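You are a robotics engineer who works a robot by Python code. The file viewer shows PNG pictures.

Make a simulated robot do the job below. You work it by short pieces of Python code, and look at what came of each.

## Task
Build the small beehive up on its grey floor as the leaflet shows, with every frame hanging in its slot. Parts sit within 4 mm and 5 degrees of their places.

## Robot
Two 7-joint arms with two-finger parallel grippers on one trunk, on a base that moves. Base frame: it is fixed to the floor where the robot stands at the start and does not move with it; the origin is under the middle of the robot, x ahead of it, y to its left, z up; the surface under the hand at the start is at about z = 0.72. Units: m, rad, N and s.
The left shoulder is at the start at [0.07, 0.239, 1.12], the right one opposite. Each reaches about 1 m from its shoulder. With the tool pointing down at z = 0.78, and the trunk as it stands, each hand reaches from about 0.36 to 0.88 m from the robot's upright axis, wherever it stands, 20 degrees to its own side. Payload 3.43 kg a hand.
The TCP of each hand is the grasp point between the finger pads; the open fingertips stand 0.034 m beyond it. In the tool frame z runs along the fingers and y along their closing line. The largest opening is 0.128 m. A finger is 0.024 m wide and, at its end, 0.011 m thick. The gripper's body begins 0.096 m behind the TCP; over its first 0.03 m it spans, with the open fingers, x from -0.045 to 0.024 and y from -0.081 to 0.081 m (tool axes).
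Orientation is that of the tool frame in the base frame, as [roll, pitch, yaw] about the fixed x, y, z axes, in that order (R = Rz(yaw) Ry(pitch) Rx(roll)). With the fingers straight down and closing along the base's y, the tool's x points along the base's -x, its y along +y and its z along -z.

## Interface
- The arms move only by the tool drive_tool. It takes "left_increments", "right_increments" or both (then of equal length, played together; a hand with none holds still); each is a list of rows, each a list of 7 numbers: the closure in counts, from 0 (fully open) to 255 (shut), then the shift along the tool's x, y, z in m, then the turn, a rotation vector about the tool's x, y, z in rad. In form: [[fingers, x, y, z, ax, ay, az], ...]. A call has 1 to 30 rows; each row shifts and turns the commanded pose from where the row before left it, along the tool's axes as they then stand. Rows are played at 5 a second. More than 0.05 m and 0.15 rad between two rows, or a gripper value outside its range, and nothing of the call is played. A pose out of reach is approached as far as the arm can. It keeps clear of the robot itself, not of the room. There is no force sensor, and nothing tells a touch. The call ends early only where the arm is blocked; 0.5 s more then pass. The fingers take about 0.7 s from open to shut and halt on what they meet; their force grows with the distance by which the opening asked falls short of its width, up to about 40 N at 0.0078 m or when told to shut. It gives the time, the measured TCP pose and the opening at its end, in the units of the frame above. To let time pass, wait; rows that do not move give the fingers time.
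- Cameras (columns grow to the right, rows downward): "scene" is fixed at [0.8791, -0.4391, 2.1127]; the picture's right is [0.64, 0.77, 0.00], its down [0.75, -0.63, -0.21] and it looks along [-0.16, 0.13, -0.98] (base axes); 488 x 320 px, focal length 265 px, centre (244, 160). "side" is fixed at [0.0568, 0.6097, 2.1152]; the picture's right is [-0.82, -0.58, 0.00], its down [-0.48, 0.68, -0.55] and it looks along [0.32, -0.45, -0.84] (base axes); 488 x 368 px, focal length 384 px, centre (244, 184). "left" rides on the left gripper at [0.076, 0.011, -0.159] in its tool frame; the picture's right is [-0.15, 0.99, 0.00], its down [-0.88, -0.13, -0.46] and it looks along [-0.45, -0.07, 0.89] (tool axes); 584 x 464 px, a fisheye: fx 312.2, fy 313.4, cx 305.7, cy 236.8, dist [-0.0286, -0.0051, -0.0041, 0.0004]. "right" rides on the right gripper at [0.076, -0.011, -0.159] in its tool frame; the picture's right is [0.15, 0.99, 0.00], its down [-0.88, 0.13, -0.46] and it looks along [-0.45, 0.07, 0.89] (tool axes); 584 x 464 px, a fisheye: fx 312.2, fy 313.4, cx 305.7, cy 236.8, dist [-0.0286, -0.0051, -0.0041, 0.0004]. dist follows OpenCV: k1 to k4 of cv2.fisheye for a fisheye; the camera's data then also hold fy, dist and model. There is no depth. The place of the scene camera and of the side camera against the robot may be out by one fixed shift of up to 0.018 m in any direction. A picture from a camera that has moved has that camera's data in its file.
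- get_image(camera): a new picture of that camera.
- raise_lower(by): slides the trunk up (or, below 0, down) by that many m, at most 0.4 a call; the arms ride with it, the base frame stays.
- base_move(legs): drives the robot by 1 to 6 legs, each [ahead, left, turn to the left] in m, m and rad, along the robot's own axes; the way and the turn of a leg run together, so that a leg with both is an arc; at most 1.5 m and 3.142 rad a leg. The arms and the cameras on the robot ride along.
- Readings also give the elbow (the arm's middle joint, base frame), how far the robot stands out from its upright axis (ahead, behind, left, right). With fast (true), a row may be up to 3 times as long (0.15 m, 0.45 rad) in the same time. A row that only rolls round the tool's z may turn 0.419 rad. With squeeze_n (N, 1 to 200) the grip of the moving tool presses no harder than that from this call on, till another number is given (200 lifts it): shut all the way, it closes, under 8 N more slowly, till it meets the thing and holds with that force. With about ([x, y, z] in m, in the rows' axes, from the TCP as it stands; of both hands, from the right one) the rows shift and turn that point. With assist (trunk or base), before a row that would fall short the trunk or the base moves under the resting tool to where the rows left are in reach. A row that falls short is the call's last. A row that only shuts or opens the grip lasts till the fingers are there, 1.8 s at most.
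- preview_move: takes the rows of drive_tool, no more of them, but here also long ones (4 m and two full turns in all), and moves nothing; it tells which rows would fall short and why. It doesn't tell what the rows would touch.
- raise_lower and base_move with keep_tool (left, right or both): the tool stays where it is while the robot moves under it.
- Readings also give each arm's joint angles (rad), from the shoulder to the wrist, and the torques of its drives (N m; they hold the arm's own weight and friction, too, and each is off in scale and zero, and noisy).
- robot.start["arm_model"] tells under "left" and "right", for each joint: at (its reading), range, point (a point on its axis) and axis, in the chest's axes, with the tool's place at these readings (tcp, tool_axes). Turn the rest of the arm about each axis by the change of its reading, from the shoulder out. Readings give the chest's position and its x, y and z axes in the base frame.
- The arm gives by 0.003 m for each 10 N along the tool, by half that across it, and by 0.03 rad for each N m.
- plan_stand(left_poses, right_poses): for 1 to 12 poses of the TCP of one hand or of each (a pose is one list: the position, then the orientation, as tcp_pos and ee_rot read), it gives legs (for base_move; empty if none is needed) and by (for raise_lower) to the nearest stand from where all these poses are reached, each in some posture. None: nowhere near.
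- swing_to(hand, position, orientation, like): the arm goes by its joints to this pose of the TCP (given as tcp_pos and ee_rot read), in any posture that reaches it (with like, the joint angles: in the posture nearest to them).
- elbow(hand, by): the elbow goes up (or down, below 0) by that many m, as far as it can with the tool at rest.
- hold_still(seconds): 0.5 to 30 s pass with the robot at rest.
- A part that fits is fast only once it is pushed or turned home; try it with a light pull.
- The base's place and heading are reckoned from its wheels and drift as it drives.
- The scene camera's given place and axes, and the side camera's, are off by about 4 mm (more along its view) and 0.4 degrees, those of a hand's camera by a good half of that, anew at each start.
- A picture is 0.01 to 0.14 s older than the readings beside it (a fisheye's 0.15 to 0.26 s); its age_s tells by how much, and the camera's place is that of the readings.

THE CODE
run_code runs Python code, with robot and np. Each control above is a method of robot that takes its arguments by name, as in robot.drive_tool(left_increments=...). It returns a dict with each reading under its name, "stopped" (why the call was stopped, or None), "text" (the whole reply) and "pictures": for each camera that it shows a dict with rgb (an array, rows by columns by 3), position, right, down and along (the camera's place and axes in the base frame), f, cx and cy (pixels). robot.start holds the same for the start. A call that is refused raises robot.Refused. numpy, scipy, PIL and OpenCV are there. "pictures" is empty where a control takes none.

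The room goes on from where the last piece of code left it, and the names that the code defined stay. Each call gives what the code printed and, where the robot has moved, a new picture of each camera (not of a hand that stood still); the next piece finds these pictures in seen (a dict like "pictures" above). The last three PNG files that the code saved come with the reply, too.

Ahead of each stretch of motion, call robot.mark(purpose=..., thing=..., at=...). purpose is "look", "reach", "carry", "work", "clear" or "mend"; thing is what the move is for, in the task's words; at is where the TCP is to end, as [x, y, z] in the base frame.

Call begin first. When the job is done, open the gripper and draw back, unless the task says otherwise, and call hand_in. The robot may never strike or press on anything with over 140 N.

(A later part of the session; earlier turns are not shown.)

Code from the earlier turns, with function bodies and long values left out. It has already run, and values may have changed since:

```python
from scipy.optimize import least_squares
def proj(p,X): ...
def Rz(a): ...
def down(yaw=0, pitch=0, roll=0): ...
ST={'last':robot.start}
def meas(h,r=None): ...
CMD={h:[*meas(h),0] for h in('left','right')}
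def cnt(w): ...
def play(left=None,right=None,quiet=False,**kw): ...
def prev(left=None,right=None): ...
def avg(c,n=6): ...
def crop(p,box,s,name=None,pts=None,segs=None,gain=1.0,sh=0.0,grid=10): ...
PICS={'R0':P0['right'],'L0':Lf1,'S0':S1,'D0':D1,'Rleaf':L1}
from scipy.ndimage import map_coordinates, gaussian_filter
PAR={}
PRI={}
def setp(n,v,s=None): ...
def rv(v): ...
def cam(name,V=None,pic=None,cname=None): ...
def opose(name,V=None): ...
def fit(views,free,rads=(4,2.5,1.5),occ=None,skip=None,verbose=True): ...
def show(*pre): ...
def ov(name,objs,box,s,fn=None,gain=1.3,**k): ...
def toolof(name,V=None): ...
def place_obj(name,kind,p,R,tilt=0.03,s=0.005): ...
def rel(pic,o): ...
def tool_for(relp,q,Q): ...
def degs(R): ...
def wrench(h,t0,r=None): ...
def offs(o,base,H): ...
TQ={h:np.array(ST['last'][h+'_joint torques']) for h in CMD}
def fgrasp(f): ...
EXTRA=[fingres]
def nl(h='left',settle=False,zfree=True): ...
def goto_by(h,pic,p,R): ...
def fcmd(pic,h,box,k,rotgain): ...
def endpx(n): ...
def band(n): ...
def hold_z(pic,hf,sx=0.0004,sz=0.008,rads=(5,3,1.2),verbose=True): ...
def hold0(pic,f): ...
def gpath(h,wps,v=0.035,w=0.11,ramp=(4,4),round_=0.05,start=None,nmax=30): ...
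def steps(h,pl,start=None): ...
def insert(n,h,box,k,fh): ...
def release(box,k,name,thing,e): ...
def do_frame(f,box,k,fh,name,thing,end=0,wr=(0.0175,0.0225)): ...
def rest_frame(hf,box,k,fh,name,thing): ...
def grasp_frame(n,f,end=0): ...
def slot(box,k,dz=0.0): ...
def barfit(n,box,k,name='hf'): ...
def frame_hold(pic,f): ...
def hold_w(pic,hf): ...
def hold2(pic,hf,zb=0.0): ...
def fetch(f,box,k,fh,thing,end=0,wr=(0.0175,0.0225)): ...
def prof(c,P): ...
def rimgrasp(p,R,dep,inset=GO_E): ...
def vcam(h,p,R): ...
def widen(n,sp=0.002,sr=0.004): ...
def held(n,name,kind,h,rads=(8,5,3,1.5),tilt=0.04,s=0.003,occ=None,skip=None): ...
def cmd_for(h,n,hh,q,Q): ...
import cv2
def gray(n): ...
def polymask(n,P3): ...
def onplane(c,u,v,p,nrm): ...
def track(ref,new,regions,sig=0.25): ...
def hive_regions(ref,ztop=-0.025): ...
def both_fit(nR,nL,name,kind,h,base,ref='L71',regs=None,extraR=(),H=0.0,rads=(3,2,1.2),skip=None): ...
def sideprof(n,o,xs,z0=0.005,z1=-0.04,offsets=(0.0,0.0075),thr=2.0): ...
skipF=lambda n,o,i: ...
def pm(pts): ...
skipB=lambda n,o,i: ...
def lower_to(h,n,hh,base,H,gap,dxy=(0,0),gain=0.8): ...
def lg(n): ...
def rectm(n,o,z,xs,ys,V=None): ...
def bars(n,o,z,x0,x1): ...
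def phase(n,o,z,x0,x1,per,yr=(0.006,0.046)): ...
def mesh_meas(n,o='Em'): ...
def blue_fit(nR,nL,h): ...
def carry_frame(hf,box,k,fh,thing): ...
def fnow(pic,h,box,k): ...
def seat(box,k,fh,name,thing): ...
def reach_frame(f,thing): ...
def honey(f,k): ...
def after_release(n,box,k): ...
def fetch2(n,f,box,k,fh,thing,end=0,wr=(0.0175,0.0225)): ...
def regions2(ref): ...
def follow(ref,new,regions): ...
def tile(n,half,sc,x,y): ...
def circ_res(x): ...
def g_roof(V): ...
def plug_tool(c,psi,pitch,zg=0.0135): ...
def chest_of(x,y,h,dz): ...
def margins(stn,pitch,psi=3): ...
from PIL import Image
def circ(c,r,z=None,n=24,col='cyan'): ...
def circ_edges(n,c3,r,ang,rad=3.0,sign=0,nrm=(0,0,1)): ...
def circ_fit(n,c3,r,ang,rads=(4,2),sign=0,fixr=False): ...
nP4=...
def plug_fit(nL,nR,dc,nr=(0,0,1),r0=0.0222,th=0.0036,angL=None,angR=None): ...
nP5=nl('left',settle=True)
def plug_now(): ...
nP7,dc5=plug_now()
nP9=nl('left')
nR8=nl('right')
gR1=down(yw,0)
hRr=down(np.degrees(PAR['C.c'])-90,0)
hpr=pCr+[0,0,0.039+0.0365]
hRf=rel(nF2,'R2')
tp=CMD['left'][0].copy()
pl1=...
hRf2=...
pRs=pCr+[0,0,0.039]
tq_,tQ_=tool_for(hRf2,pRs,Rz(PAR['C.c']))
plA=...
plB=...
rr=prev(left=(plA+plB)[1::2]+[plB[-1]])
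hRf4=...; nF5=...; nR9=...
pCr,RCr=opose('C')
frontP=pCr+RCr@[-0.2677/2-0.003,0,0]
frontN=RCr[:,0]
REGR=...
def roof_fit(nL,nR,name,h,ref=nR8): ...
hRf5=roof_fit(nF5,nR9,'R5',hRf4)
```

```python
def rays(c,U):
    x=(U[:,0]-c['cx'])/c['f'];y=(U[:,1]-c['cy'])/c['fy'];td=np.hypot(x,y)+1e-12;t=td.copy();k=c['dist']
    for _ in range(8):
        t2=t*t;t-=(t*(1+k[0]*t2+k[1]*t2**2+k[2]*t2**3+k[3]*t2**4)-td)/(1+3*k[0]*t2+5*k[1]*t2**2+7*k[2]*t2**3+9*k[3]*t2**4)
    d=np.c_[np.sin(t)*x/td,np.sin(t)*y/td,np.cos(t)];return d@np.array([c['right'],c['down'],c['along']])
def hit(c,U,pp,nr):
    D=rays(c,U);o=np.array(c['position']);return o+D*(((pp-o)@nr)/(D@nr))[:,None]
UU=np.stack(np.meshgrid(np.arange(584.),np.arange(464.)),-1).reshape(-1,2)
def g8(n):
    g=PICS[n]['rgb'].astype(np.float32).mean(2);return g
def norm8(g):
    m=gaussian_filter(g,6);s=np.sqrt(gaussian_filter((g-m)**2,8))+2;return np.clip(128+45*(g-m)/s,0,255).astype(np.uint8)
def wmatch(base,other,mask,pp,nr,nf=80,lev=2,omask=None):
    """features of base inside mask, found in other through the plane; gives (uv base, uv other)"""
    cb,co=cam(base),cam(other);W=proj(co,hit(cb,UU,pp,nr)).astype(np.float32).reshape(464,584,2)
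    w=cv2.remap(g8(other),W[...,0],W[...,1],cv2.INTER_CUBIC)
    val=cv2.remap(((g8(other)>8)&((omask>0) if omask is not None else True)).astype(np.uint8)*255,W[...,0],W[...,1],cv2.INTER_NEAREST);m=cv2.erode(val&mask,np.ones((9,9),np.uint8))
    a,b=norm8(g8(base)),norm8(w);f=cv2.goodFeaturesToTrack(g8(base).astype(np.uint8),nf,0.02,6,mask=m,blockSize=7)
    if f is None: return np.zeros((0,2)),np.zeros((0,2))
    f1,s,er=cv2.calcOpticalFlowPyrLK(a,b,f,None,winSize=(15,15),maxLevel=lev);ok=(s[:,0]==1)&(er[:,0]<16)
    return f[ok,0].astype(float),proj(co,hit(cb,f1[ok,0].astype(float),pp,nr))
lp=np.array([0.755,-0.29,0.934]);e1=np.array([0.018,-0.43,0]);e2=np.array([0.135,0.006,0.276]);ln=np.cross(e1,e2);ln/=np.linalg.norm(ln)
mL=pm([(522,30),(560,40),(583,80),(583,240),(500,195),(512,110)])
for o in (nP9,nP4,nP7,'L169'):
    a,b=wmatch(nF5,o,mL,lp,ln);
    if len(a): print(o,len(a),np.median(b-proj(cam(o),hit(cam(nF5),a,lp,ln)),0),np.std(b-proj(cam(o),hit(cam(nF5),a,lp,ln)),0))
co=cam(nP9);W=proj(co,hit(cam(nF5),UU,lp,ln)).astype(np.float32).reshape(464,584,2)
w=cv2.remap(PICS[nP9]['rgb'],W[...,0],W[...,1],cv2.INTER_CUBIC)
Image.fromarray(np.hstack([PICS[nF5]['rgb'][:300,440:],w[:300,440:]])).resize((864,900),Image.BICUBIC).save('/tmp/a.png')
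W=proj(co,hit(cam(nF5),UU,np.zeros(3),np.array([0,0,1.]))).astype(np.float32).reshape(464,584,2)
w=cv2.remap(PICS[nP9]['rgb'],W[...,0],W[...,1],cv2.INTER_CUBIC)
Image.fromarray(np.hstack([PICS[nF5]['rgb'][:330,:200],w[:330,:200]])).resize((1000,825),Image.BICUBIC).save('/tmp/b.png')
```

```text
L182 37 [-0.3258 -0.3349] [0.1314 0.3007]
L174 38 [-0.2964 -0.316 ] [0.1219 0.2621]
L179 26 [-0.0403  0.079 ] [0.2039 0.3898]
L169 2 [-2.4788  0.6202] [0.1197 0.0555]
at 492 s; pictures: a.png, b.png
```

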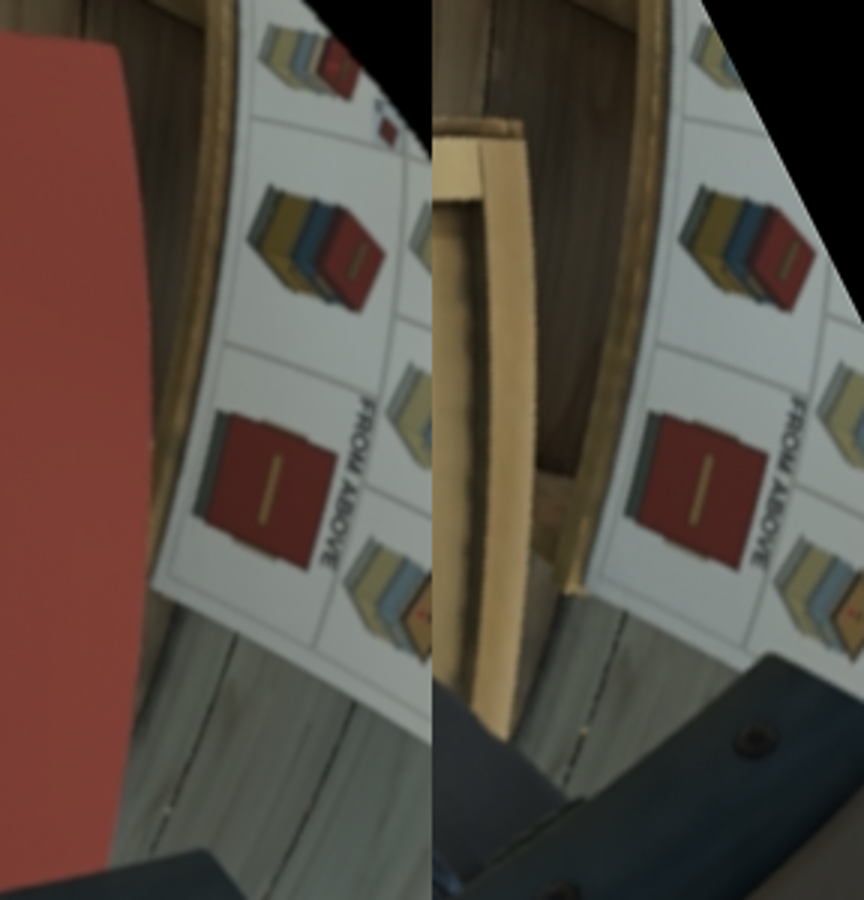

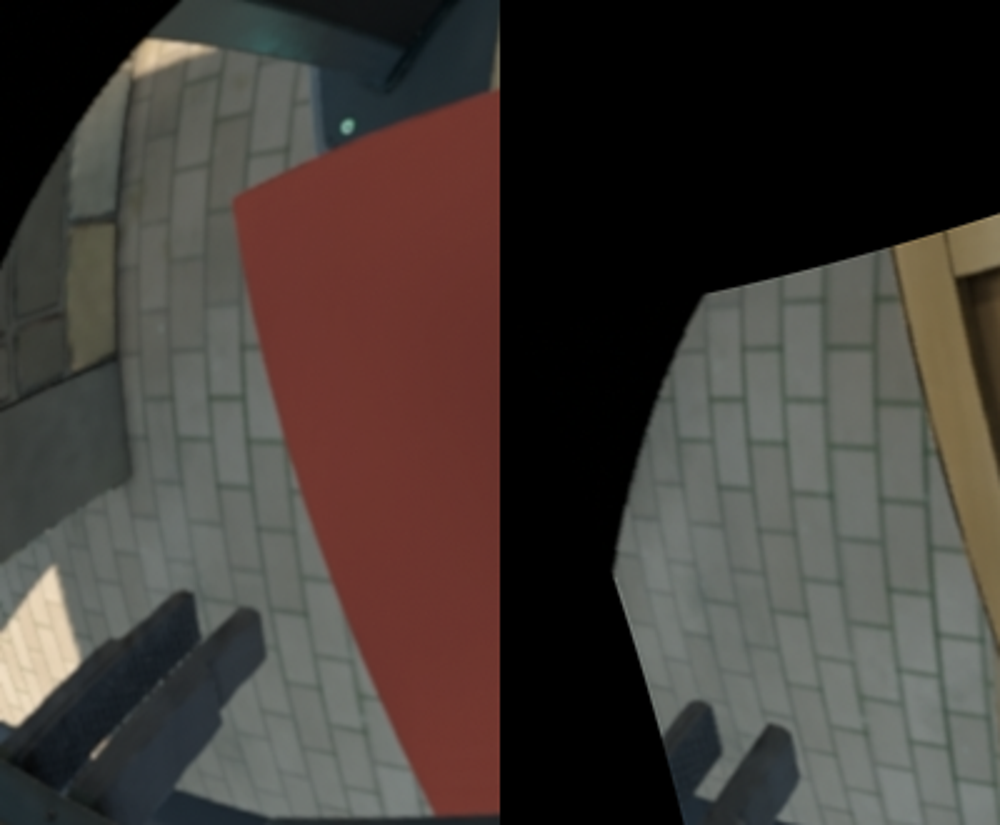

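```python
print(EXTRA)
mFl=pm([(58,60),(92,60),(92,85),(125,230),(160,315),(112,315),(112,240),(58,232)])
Z3,Zn=np.zeros(3),np.array([0,0,1.])
def ties(n,refs):
    T=[]
    for o in refs:
        for m,kind in((mL,0),(mFl,1)):
            a,b=wmatch(n,o,m,*((lp,ln) if kind==0 else (Z3,Zn)),lev=1)
            if len(a)<3: continue
            e=b-proj(cam(o),hit(cam(n),a,*((lp,ln) if kind==0 else (Z3,Zn))));k=np.linalg.norm(e-np.median(e,0),axis=1)<0.9
            T.append((o,kind,a[k],b[k],cam(o)))
    return T
T=ties(nF5,[nP9,nP4,nP7,nP5]);print([(o,k,len(a)) for o,k,a,b,c in T])
names=[f'pic.{nF5}.{i}' for i in range(6)];sg=np.array([0.002]*3+[0.004]*3)
def res(x):
    V=dict(PAR);V.update(zip(names,x[:6]*sg));c=cam(nF5,V);l2=rv([0,x[7]*0.03,x[8]*0.03])@ln;p2=lp+ln*x[6]*0.01;r=[]
    for o,k,a,b,co in T: r.append(((proj(co,hit(c,a,*((p2,l2) if k==0 else (Z3,Zn))))-b)/(0.15*np.sqrt(len(a)))).ravel())
    return np.concatenate(r+[x])
s=least_squares(res,np.zeros(9));sd=np.sqrt(np.diag(np.linalg.inv(s.jac.T@s.jac)))
print((s.x[:6]*sg*1e3).round(2),(sd[:6]*sg*1e3).round(2),s.x[6:].round(2),sd[6:].round(2))
ln=rv([0,s.x[7]*0.03,s.x[8]*0.03])@ln;lp=lp+ln*s.x[6]*0.01
def tie_fun(n,T):
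    def f(V):
        c=cam(n,V);return np.concatenate([((proj(co,hit(c,a,*((lp,ln) if k==0 else (Z3,Zn))))-b)/(0.25*np.sqrt(len(a)))).ravel() for o,k,a,b,co in T])
    return f
EX0=list(EXTRA)
EXTRA[:]=EX0+[tie_fun(nF5,T)]
hRf5=roof_fit(nF5,nR9,'R5',hRf4);print((hRf5[0]*1e3).round(1),degs(hRf4[1].T@hRf5[1]))
EXTRA[:]=EX0
```

```text
[<function fingres at 0x7fe0aa1edf80>]
[('L182', 0, 37), ('L182', 1, 25), ('L174', 0, 38), ('L174', 1, 24), ('L179', 0, 26), ('L179', 1, 24), ('L176', 0, 30), ('L176', 1, 24)]
[-1.27 -0.4  -1.72 -0.19 -0.35  2.25] [0.87 0.57 0.6  1.   0.8  0.75] [1.02 1.53 0.33] [0.28 0.5  0.4 ]
track 153 rms px 0.08 [-0.6 -0.3  0.  -1.4 -1.  -0.8]
{'L188/R5': (256, 0.13), 'R189/R5': (87, 0.32)}
pic.L188.0=0.6(0.4) pic.L188.1=-1.4(0.7) pic.L188.2=-1.8(0.3) pic.L188.3=0.11(0.07) pic.L188.4=0.12(0.04) pic.L188.5=0.21(0.05)
R5.x=488.1(0.3) R5.y=-497.3(0.4) R5.z=1134.8(0.3) R5.a=0.08(0.15) R5.b=0.20(0.07) R5.c=18.32(0.08)
R5 top [ 0.3 -2.3 71.3] bottom [ 0.1 -2.3 32.3] rot [-0.    0.36  0.45]
[-0.7  0.7 35.5] [-0.12  0.21  0.08]
at 492 s; pictures: none, as the robot has not moved
```

```python
p0,R0_,_=CMD['left']
d=RCr@np.array([0.0,0.0019,-(0.0326-0.0105)])
Rn=rv(RCr@np.radians([0,-0.25,-0.33]))@R0_
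pl=gpath('left',[(p0+np.r_[d[:2],d[2]*0.6],Rn,255),(p0+d,Rn,255)],v=0.007,ramp=(2,3),round_=0.004);print(steps('left',pl))
r=play(left=pl)
def roof_now(name,h,tie=True):
    nL=nl('left',settle=True);nR=nl('right');print(nL,nR,'err',((meas('left')[0]-CMD['left'][0])*1e3).round(1),'wrench',wrench('left',TQ['left']))
    h1=roof_fit(nL,nR,name,h)
    if tie:
        EXTRA[:]=EX0+[tie_fun(nL,ties(nL,[nP9,nP4,nP7,nP5]))]
        try: h1=roof_fit(nL,nR,name,h)
        finally: EXTRA[:]=EX0
    print('in hand',(h1[0]*1e3).round(1),degs(h[1].T@h1[1]));return nL,nR,h1
nF6,nR10,hRf6=roof_now('R6',hRf5)
ov(nR10,['R6','C'],(380,200,584,340),5,'/tmp/a.png',gain=1.7)
ov(nR10,['R6','C'],(340,0,544,140),5,'/tmp/b.png',gain=1.7)
```

```text
(6, np.float64(0.0063), np.float64(0.003))
left p [ 0.4851 -0.4959  1.148 ] err mm [-1.2 -3.1 -0.3] rot err deg [0.22 0.03 0.19] w 0.0219 q [1.74, 0.164, -1.463, 1.566, 1.735, -1.716, 0.681] tq [28.53, 1.7, 13.81, -1.12, 0.19, 0.37, -0.24]
right p [ 0.2698 -0.5868  1.1336] err mm [ 0.4  0.7 -1.3] rot err deg [ 0.11 -0.12 -0.  ] w 0.0267 q [1.833, 0.913, -1.518, 2.321, 1.854, -1.641, 2.506] tq [16.76, -2.06, 6.86, -1.59, -0.23, 0.0, 0.08]
t 493.5 stopped None chest [0.0097, -0.1751, 1.261] base [0.002, -0.1689, -0.513]
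L190 R191 err [-1.2 -3.1 -0.4] wrench [ 0.42 -1.49 -1.14  0.3   0.09  0.  ]
track 153 rms px 0.09 [-0.6 -0.3  0.6 -1.  -1.1 -0.5]
{'L190/R6': (264, 0.11), 'R191/R6': (115, 0.16)}
pic.L190.0=-0.7(1.0) pic.L190.1=0.4(1.4) pic.L190.2=-0.8(1.4) pic.L190.3=0.01(0.19) pic.L190.4=-0.12(0.17) pic.L190.5=0.04(0.13)
R6.x=486.9(1.0) R6.y=-493.4(1.1) R6.z=1113.4(1.4) R6.a=0.27(0.20) R6.b=-0.40(0.17) R6.c=18.13(0.12)
R6 top [ 0.2  1.7 49.9] bottom [ 0.4  1.8 10.9] rot [ 0.19 -0.24  0.26]
track 153 rms px 0.09 [-0.6 -0.3  0.6 -1.  -1.1 -0.5]
{'L190/R6': (257, 0.12), 'R191/R6': (116, 0.22)}
pic.L190.0=0.4(0.4) pic.L190.1=-1.5(0.6) pic.L190.2=-2.6(0.3) pic.L190.3=0.16(0.06) pic.L190.4=-0.01(0.04) pic.L190.5=0.15(0.05)
R6.x=487.9(0.3) R6.y=-494.7(0.4) R6.z=1111.6(0.3) R6.a=0.33(0.14) R6.b=-0.30(0.06) R6.c=18.27(0.07)
R6 top [ 0.8  0.2 48.1] bottom [0.9 0.3 9.1] rot [ 0.25 -0.13  0.4 ]
in hand [-0.7  0.7 35.5] [-0.02 -0.04  0.01]
at 494 s; pictures: scene, left, side, a.png, b.png
```

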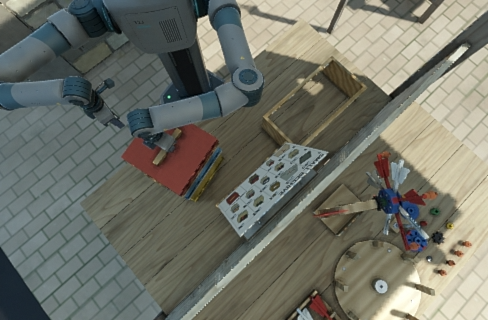

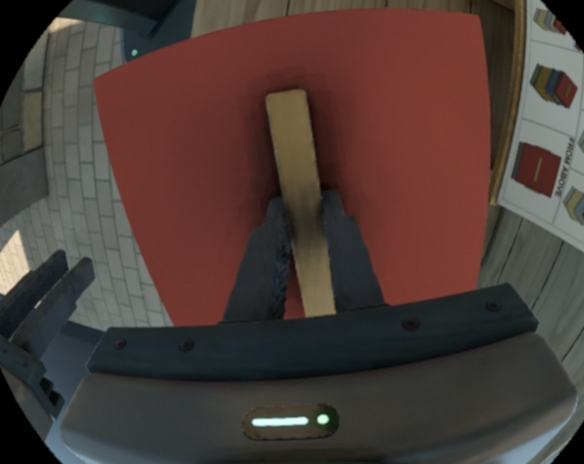

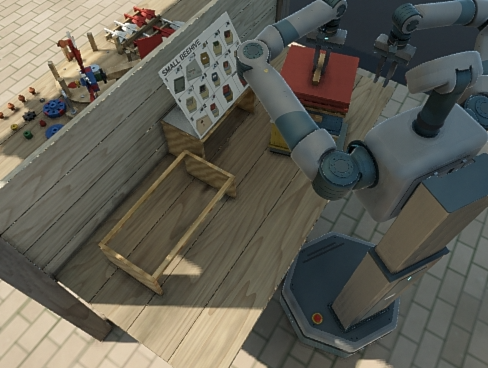

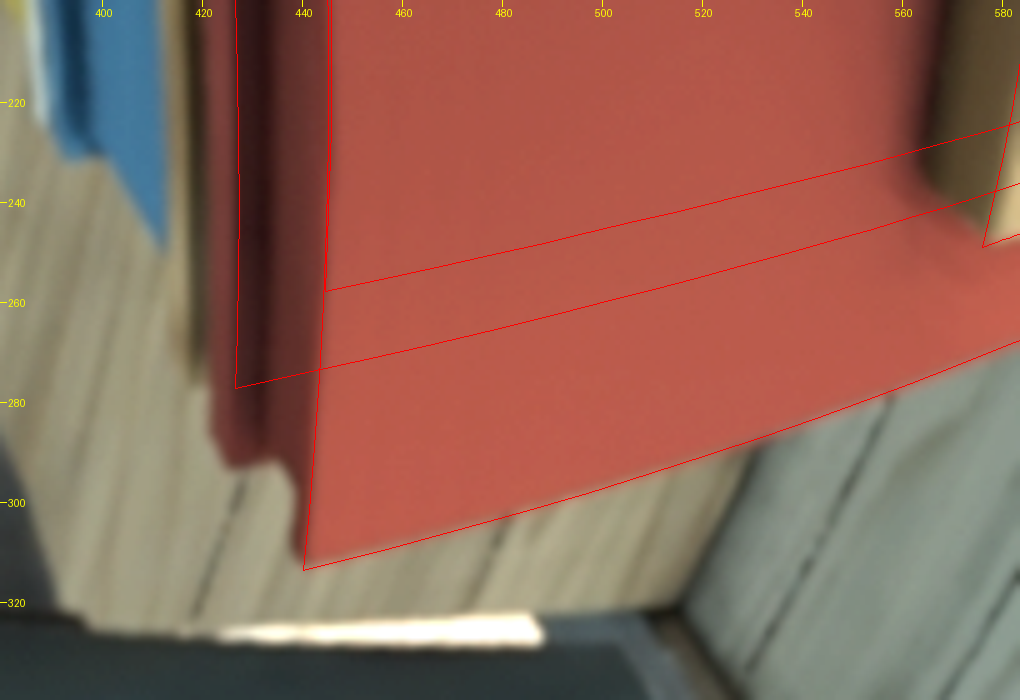

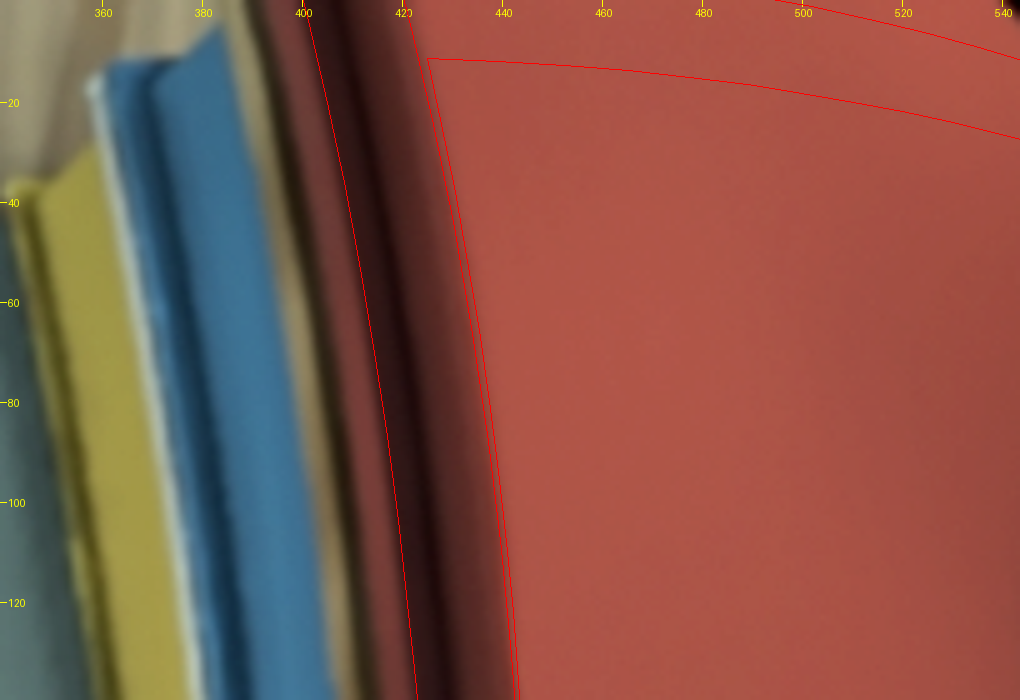

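```python
TQ['left']=np.array(ST['last']['left_joint torques'])
p0,R0_,_=CMD['left']
d=RCr@np.array([-0.0006,-0.0007,0])
Rn=rv(RCr@np.radians([-0.15,0.1,-0.3]))@R0_
r=play(left=[(p0+d+[0,0,-z],Rn,255) for z in (0.0003,0.0012,0.003,0.005,0.0063)],quiet=True)
nF7,nR11,hRf7=roof_now('R7',hRf6)
```

```text
L192 R193 err [ 0.8 -2.   0.9] wrench [ 1.14  2.66  0.24 -0.63  0.28 -0.06]
track 153 rms px 0.08 [-0.5 -0.6  0.7 -0.6 -0.9 -0.1]
{'L192/R7': (263, 0.1), 'R193/R7': (116, 0.15)}
pic.L192.0=-0.2(1.0) pic.L192.1=0.6(1.3) pic.L192.2=-0.6(1.5) pic.L192.3=0.01(0.19) pic.L192.4=-0.05(0.17) pic.L192.5=0.08(0.13)
R7.x=488.0(1.0) R7.y=-493.8(1.1) R7.z=1107.9(1.4) R7.a=-0.19(0.20) R7.b=-0.28(0.17) R7.c=17.69(0.12)
R7 top [ 1.2  1.  44.4] bottom [1.3 0.8 5.4] rot [-0.28 -0.12 -0.18]
track 153 rms px 0.08 [-0.5 -0.6  0.7 -0.6 -0.9 -0.1]
{'L192/R7': (258, 0.12), 'R193/R7': (116, 0.25)}
pic.L192.0=0.7(0.4) pic.L192.1=-0.5(0.6) pic.L192.2=-1.7(0.3) pic.L192.3=0.14(0.06) pic.L192.4=0.15(0.04) pic.L192.5=0.20(0.05)
R7.x=488.4(0.3) R7.y=-494.5(0.4) R7.z=1106.8(0.3) R7.a=-0.13(0.14) R7.b=-0.09(0.06) R7.c=17.82(0.07)
R7 top [ 1.4  0.2 43.3] bottom [1.3 0.1 4.3] rot [-0.21  0.07 -0.05]
in hand [-0.7  0.7 35.5] [-0.    0.01 -0.02]
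at 496 s; pictures: scene, left, side
```

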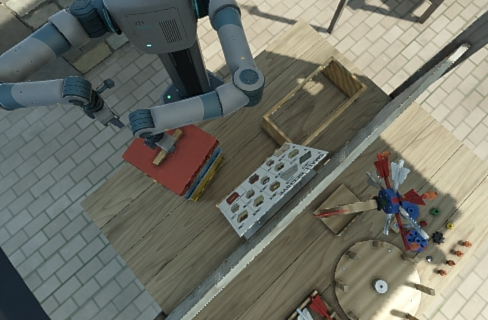

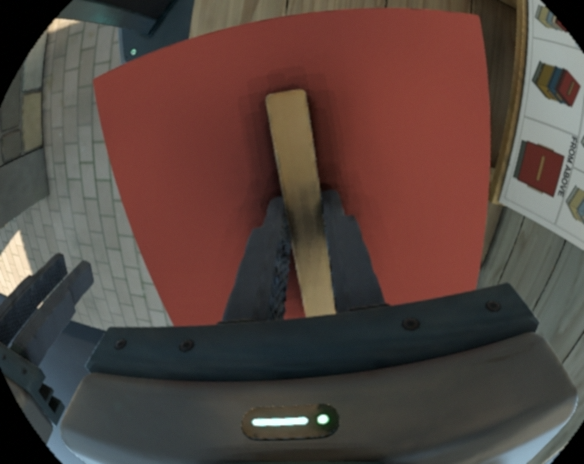

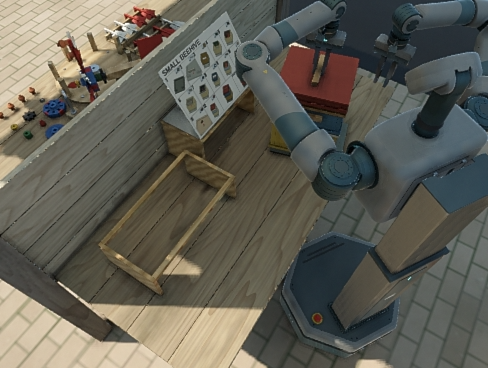

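```python
p0,R0_,_=CMD['left']
d=RCr@np.array([-0.0011,-0.0002,0])
r=play(left=[(p0+d+[0,0,-z],R0_,255) for z in (0.0003,0.0015,0.003,0.004)],quiet=True)
nF8,nR12,hRf8=roof_now('R8',hRf7)
```

```text
L194 R195 err [ 0.  -3.   1.1] wrench [ 1.8  -1.71  1.1   0.38  0.04 -0.01]
track 152 rms px 0.11 [-0.6  0.3  0.2 -1.6 -1.  -0.7]
{'L194/R8': (258, 0.1), 'R195/R8': (117, 0.12)}
pic.L194.0=0.5(1.0) pic.L194.1=0.9(1.3) pic.L194.2=-0.3(1.5) pic.L194.3=0.04(0.19) pic.L194.4=-0.12(0.17) pic.L194.5=0.02(0.13)
R8.x=486.1(1.0) R8.y=-494.3(1.1) R8.z=1103.5(1.4) R8.a=-0.34(0.20) R8.b=-0.57(0.17) R8.c=17.73(0.12)
R8 top [-0.8  1.1 40. ] bottom [-0.5  0.8  1. ] rot [-0.43 -0.41 -0.14]
track 152 rms px 0.11 [-0.6  0.3  0.2 -1.6 -1.  -0.7]
{'L194/R8': (258, 0.1), 'R195/R8': (117, 0.2)}
pic.L194.0=1.4(0.3) pic.L194.1=-0.1(0.6) pic.L194.2=-1.2(0.3) pic.L194.3=0.12(0.06) pic.L194.4=0.04(0.04) pic.L194.5=0.12(0.05)
R8.x=486.6(0.3) R8.y=-495.0(0.4) R8.z=1102.6(0.3) R8.a=-0.26(0.14) R8.b=-0.43(0.06) R8.c=17.81(0.07)
R8 top [-0.6  0.3 39.1] bottom [-0.4  0.1  0.1] rot [-0.34 -0.27 -0.06]
in hand [-0.7  0.7 35.5] [ 0.06 -0.04  0.01]
at 498 s; pictures: scene, left, side
```

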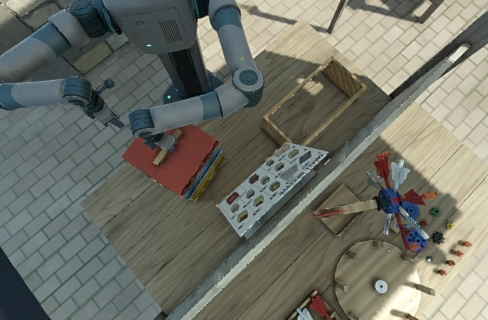

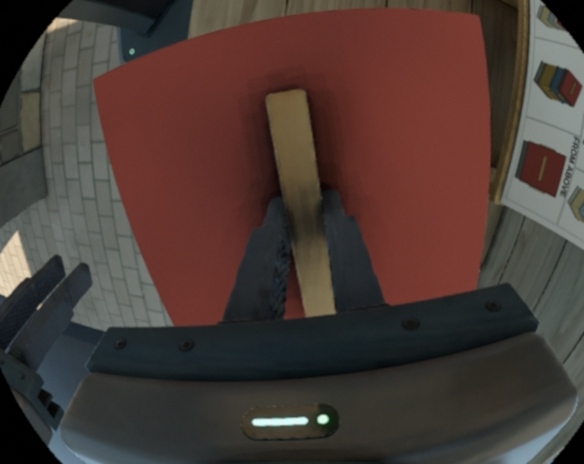

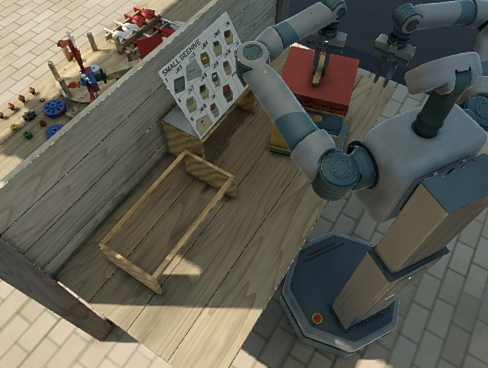

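```python
p0,R0_,_=CMD['left']
Rn=rv(RCr@np.radians([0.2,0.2,0]))@R0_
r=play(left=[(p0+[0,0,-z],Rn,255) for z in (0.001,0.0025,0.0035)],quiet=True)
nF9,nR13,hRf9=roof_now('R9',hRf8)
```

```text
L196 R197 err [ 0.1 -1.6  1.6] wrench [ 2.8   2.4   2.45 -0.38  0.01 -0.01]
track 152 rms px 0.12 [-1.2  0.9  1.1 -1.9 -1.6 -0.6]
{'L196/R9': (278, 0.11), 'R197/R9': (118, 0.15)}
pic.L196.0=-0.8(1.0) pic.L196.1=-0.5(1.3) pic.L196.2=-0.2(1.5) pic.L196.3=-0.06(0.19) pic.L196.4=-0.09(0.17) pic.L196.5=0.06(0.13)
R9.x=486.4(1.0) R9.y=-493.5(1.1) R9.z=1100.4(1.4) R9.a=-0.17(0.20) R9.b=-0.26(0.17) R9.c=17.80(0.12)
R9 top [-0.3  1.8 36.9] bottom [-0.2  1.6 -2.1] rot [-0.26 -0.1  -0.07]
track 152 rms px 0.12 [-1.2  0.9  1.1 -1.9 -1.6 -0.6]
{'L196/R9': (258, 0.1), 'R197/R9': (119, 0.23)}
pic.L196.0=0.2(0.4) pic.L196.1=-1.9(0.6) pic.L196.2=-1.6(0.3) pic.L196.3=0.03(0.07) pic.L196.4=0.07(0.04) pic.L196.5=0.13(0.05)
R9.x=487.1(0.3) R9.y=-494.6(0.4) R9.z=1098.8(0.3) R9.a=-0.12(0.15) R9.b=-0.07(0.06) R9.c=17.90(0.07)
R9 top [ 0.   0.6 35.3] bottom [-0.   0.4 -3.7] rot [-0.2   0.09  0.03]
in hand [-0.7  0.7 35.5] [-0.07 -0.01  0.02]
at 499 s; pictures: scene, left, side
```

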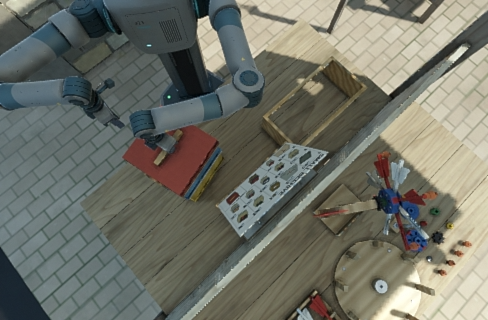

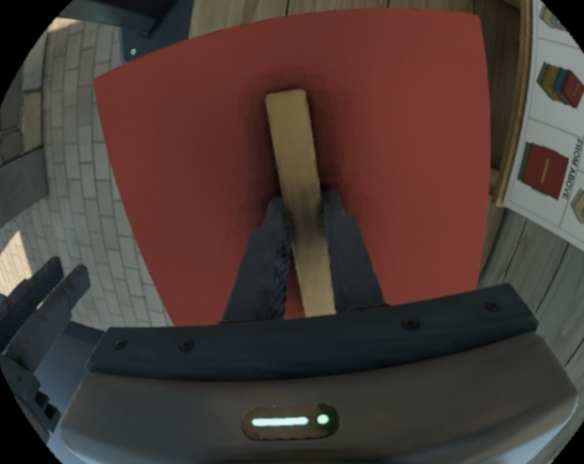

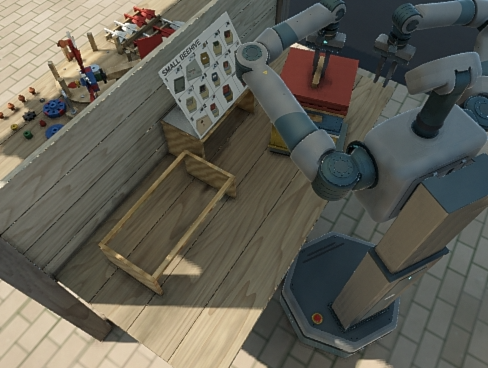

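```python
p0,R0_,_=CMD['left']
r=play(left=[(p0+[0,-0.0003,-z],R0_,255) for z in (0.001,0.0022,0.003)],quiet=True)
nF10,nR14,hRf10=roof_now('R10',hRf9)
```

```text
L198 R199 err [ 0.3 -1.3  4.2] wrench [ 4.34  0.94  5.98  0.27  0.28 -0.04]
track 152 rms px 0.12 [-1.2  0.9  1.2 -1.9 -1.7 -0.4]
{'L198/R10': (286, 0.13), 'R199/R10': (119, 0.11)}
pic.L198.0=-0.6(1.0) pic.L198.1=-0.0(1.3) pic.L198.2=-0.4(1.5) pic.L198.3=-0.02(0.19) pic.L198.4=-0.05(0.17) pic.L198.5=0.05(0.13)
R10.x=486.9(1.0) R10.y=-493.9(1.1) R10.z=1099.8(1.4) R10.a=-0.16(0.20) R10.b=-0.19(0.17) R10.c=17.83(0.12)
R10 top [ 0.   1.2 36.3] bottom [ 0.   1.1 -2.7] rot [-0.24 -0.03 -0.04]
track 152 rms px 0.12 [-1.2  0.9  1.2 -1.9 -1.7 -0.4]
{'L198/R10': (258, 0.11), 'R199/R10': (119, 0.21)}
pic.L198.0=-0.2(0.4) pic.L198.1=-1.3(0.6) pic.L198.2=-1.5(0.3) pic.L198.3=0.11(0.07) pic.L198.4=0.05(0.04) pic.L198.5=0.07(0.05)
R10.x=487.3(0.3) R10.y=-494.7(0.4) R10.z=1098.5(0.3) R10.a=-0.09(0.15) R10.b=0.05(0.06) R10.c=17.92(0.07)
R10 top [ 0.2  0.3 35. ] bottom [ 0.1  0.2 -4. ] rot [-0.17  0.22  0.05]
in hand [-0.7  0.7 35.5] [-0.  0. -0.]
at 500 s; pictures: scene, side
```

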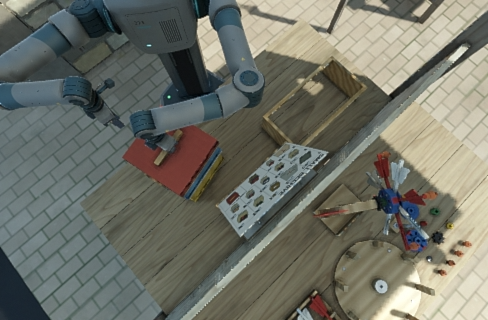

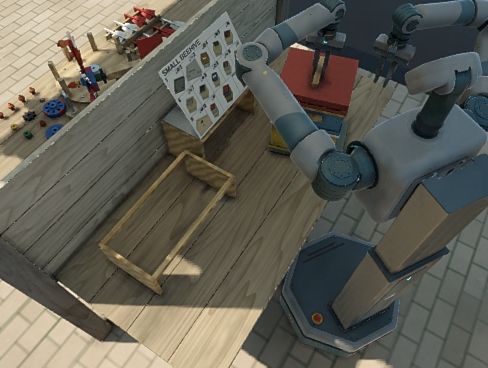

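```python
p0,R0_,_=CMD['left'];pr0,Rr0,gr0=CMD['right']
o1=cnt(0.045)
rel_rows=[(p0+[0,0,0.002],R0_,255),(p0+[0,0,0.003],R0_,o1),(p0+[0,0,0.0035],R0_,o1),(p0+[0,0,0.004],R0_,o1),(p0+[0,0,0.005],R0_,o1)]
endL=np.array([0.50,-0.33,1.25])
up=gpath('left',[(p0+[0,0,0.075],R0_,cnt(0.07)),(endL,down(-62,0),0)],v=0.028,ramp=(3,5),round_=0.035,start=rel_rows[-1])
plL=rel_rows+up
endR=np.array([0.215,-0.625,1.175])
plR=[(pr0,Rr0,gr0)]*7+gpath('right',[(0.5*(pr0+endR),Rr0,gr0),(endR,Rr0,0)],v=0.016,ramp=(3,3))
n=max(len(plL),len(plR));plL+=[plL[-1]]*(n-len(plL));plR+=[plR[-1]]*(n-len(plR))
print(steps('left',plL),steps('right',plR))
rr=prev(left=plL,right=plR)
if 'every row is in reach' in rr['text']:
    robot.mark(purpose='clear',thing='roof',at=[float(x) for x in endL])
    r=play(left=plL,right=plR)
    nE1=nl('left');nE2=nl('right');print(nE1,nE2)
    ov(nE1,['R10'],(60,40,584,360),2,'/tmp/a.png',gain=1.2)
    ov(nE2,['R10'],(260,0,584,330),3,'/tmp/b.png',gain=1.4)
    sp_=avg('side',8);crop(sp_,(255,30,375,175),7,'/tmp/c.png',gain=1.4,sh=0.8)
```

```text
(18, np.float64(0.0268), np.float64(0.029)) (18, np.float64(0.0155), np.float64(0.0))
every row is in reach
left p [ 0.4996 -0.3313  1.2523] err mm [-0.4 -1.3  2.3] rot err deg [-0.32 -0.13 -0.14] w 0.1277 q [1.95, 0.524, -1.422, 1.887, 1.988, -1.772, 0.864] tq [21.73, -1.51, 10.17, -2.54, 0.22, 0.27, -0.31]
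right p [ 0.2159 -0.625   1.1749] err mm [ 0.9  0.  -0.1] rot err deg [ 0.11 -0.12 -0.  ] w 0.1277 q [1.908, 1.08, -1.457, 2.346, 1.967, -1.735, 2.391] tq [13.75, -4.28, 6.4, -2.21, -0.19, 0.02, 0.08]
t 504.5 stopped None chest [0.0094, -0.175, 1.2587] base [0.002, -0.1689, -0.513]
L200 R201
at 505 s; pictures: scene, right, left, side, a.png, b.png, c.png
```

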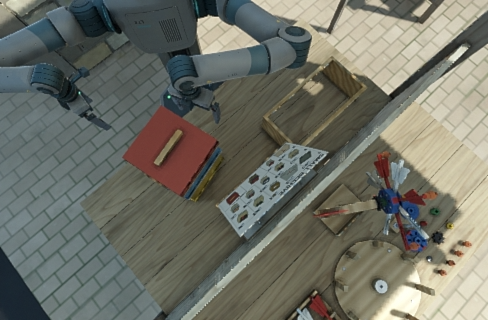

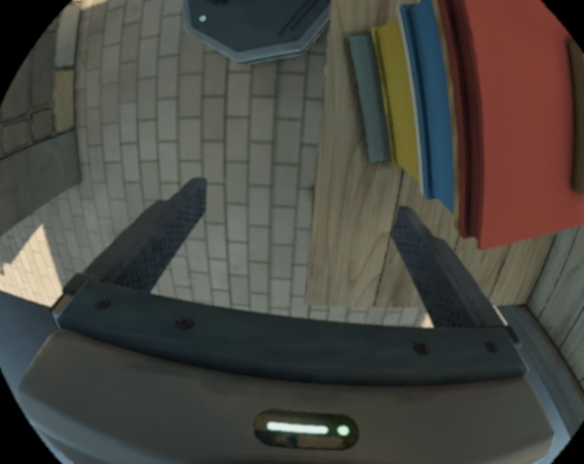

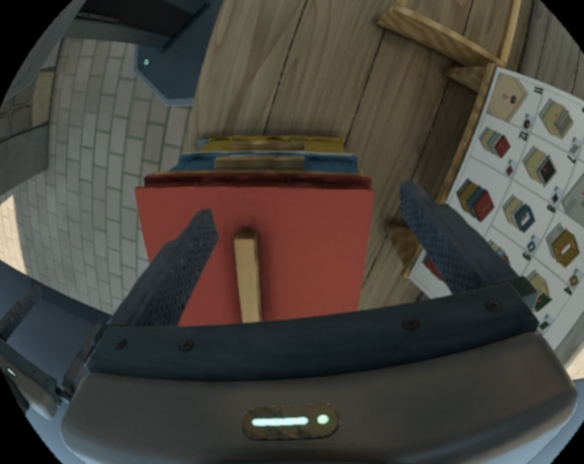

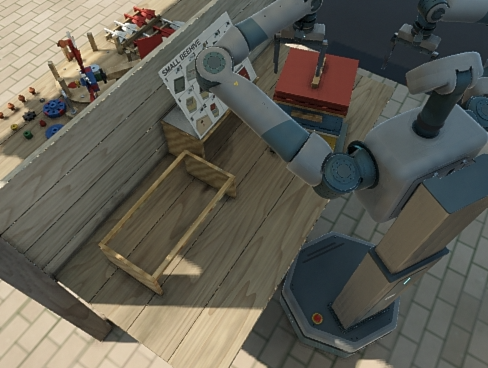

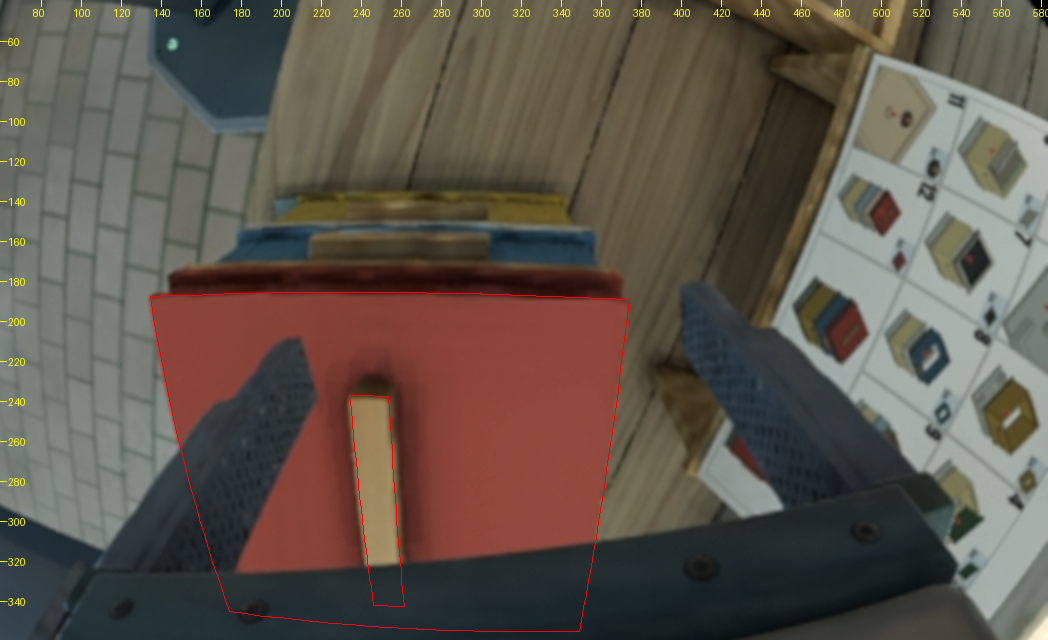

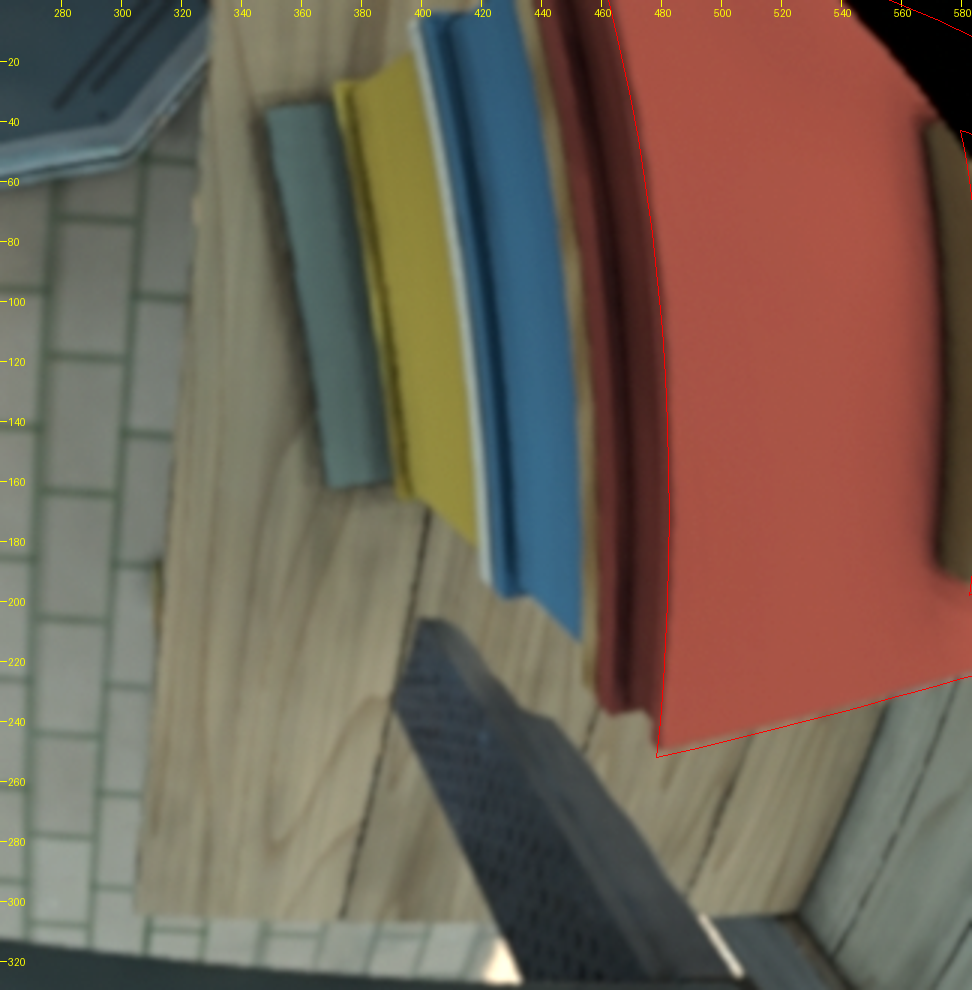

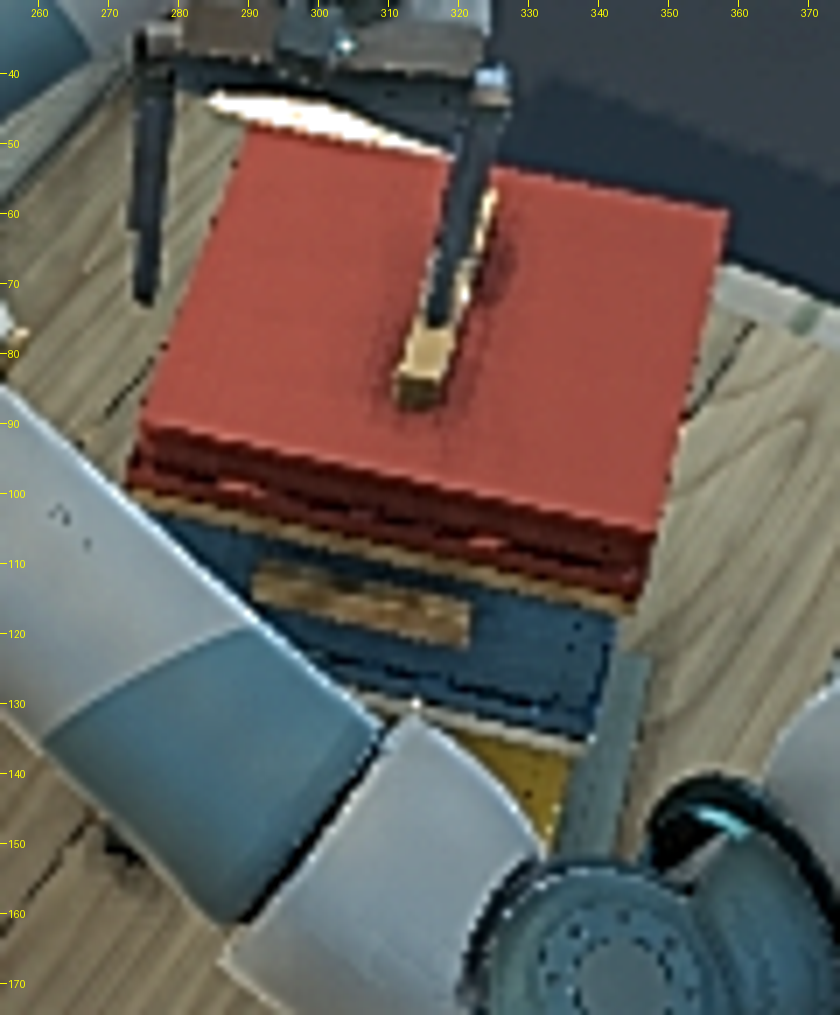

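```python
place_obj('Rfin','roof',*opose('R10'),0.03,0.01)
widen(nE1,0.0015,0.003);widen(nE2,0.0015,0.003)
M=fit({nE1:['Rfin'],nE2:['Rfin','floor']},['pic.','Rfin.'],rads=(3,2,1.2),skip=skipF);show('Rfin.');offs('Rfin','C',0.0355)
show('floor.')
s0=robot.start['pictures']['scene']['rgb'];s1=avg('scene',6)['rgb']
Image.fromarray(np.vstack([s0,s1])).resize((976,1280),Image.BICUBIC).save('/tmp/a.png')
s0=robot.start['pictures']['side']['rgb'];s1=avg('side',6)['rgb']
Image.fromarray(np.vstack([s0,s1])).resize((878,1325),Image.BICUBIC).save('/tmp/b.png')
```

```text
{'L200/Rfin': (185, 0.18), 'R201/Rfin': (97, 0.12), 'R201/floor': (59, 0.15)}
Rfin.x=487.7(1.4) Rfin.y=-494.1(1.1) Rfin.z=1100.6(2.2) Rfin.a=0.00(0.37) Rfin.b=-0.34(0.26) Rfin.c=17.80(0.19)
Rfin top [ 0.8  0.8 37.1] bottom [0.9 0.8 1.6] rot [-0.08 -0.17 -0.07]
floor.x=487.5(0.4) floor.y=-496.6(0.4) floor.z=770.8(1.2) floor.c=18.12(0.05)
at 505 s; pictures: a.png, b.png
```

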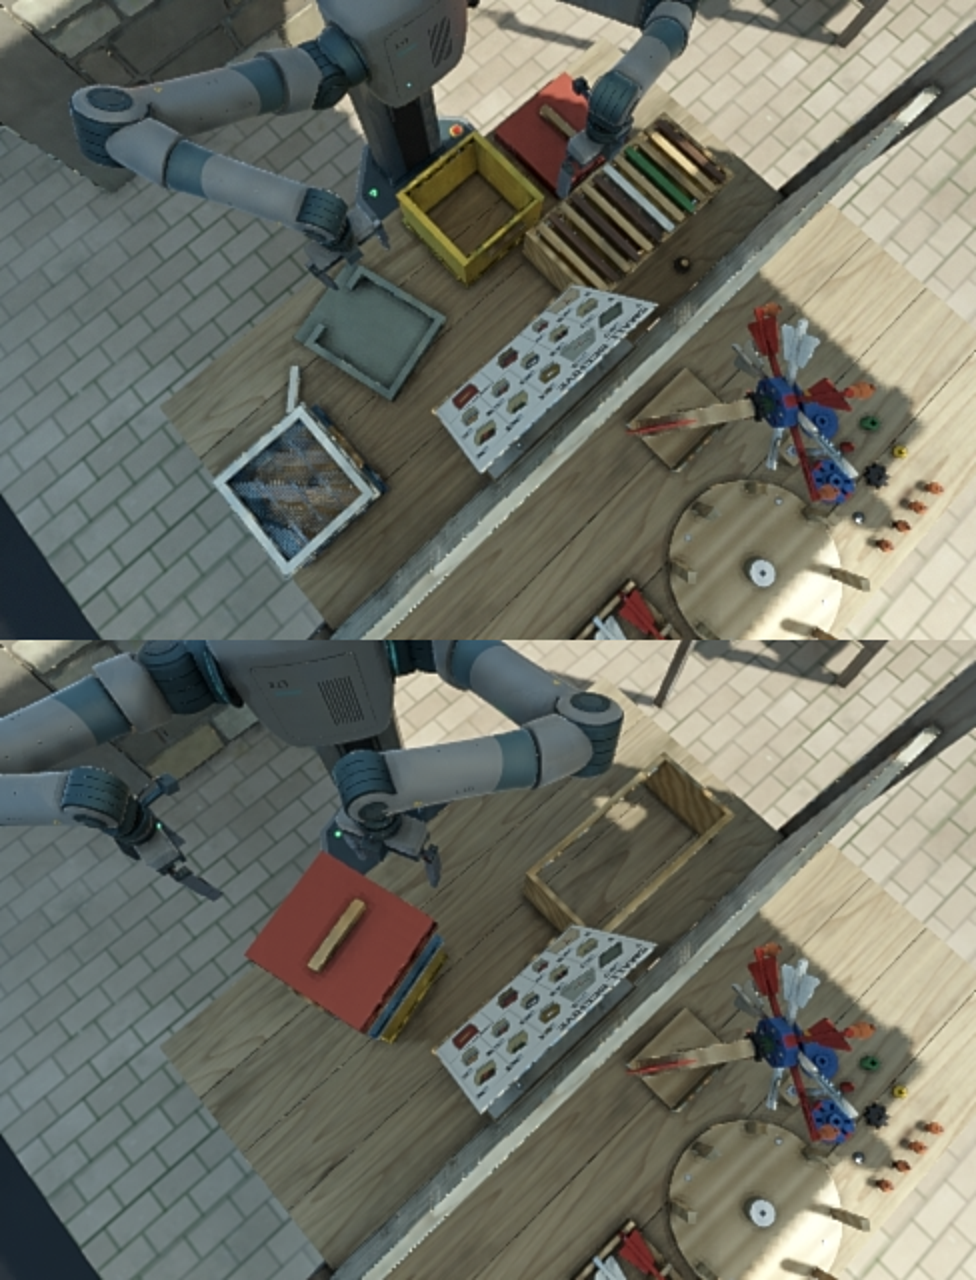

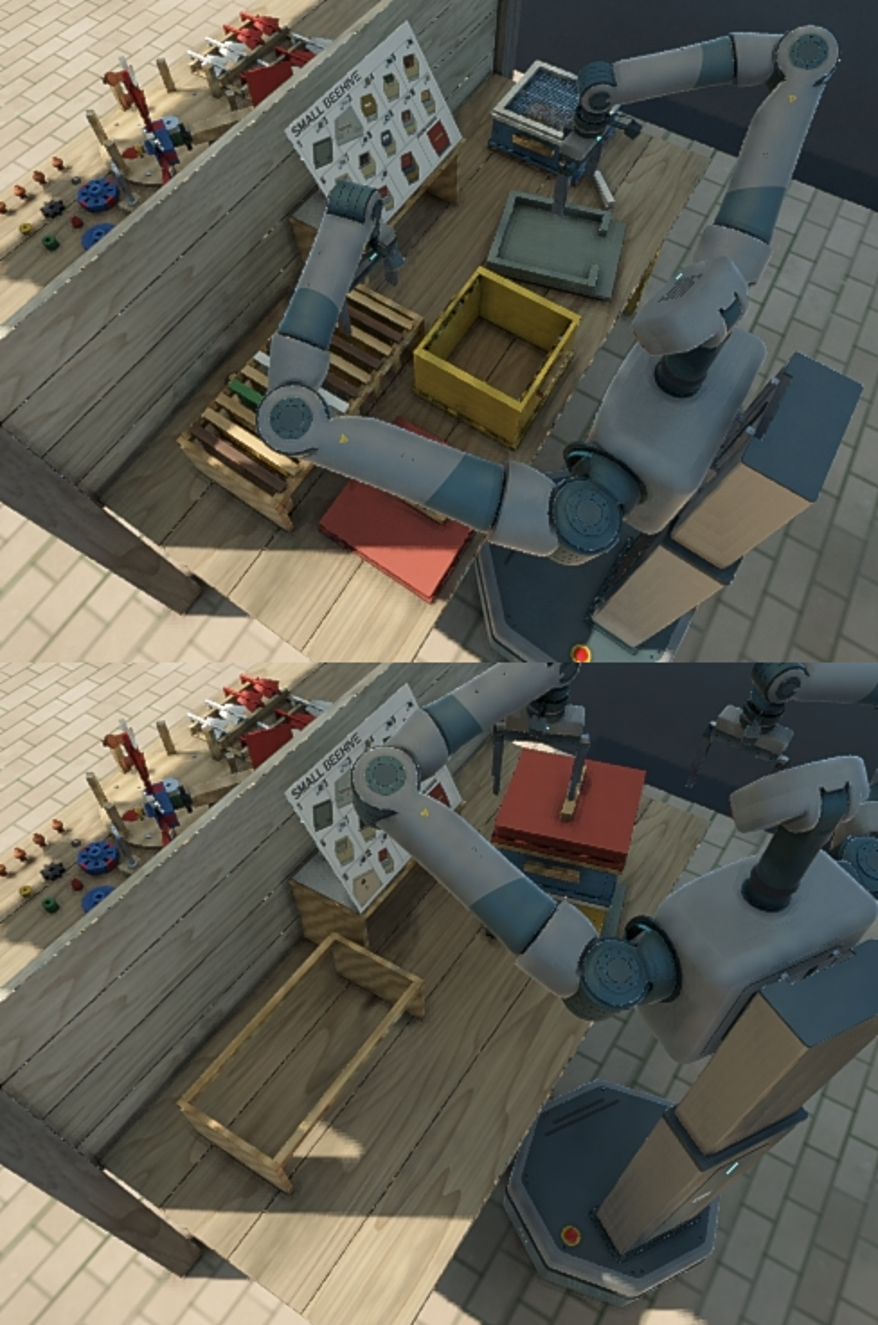

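Request:
hand_in()

```text
Handed in.
```

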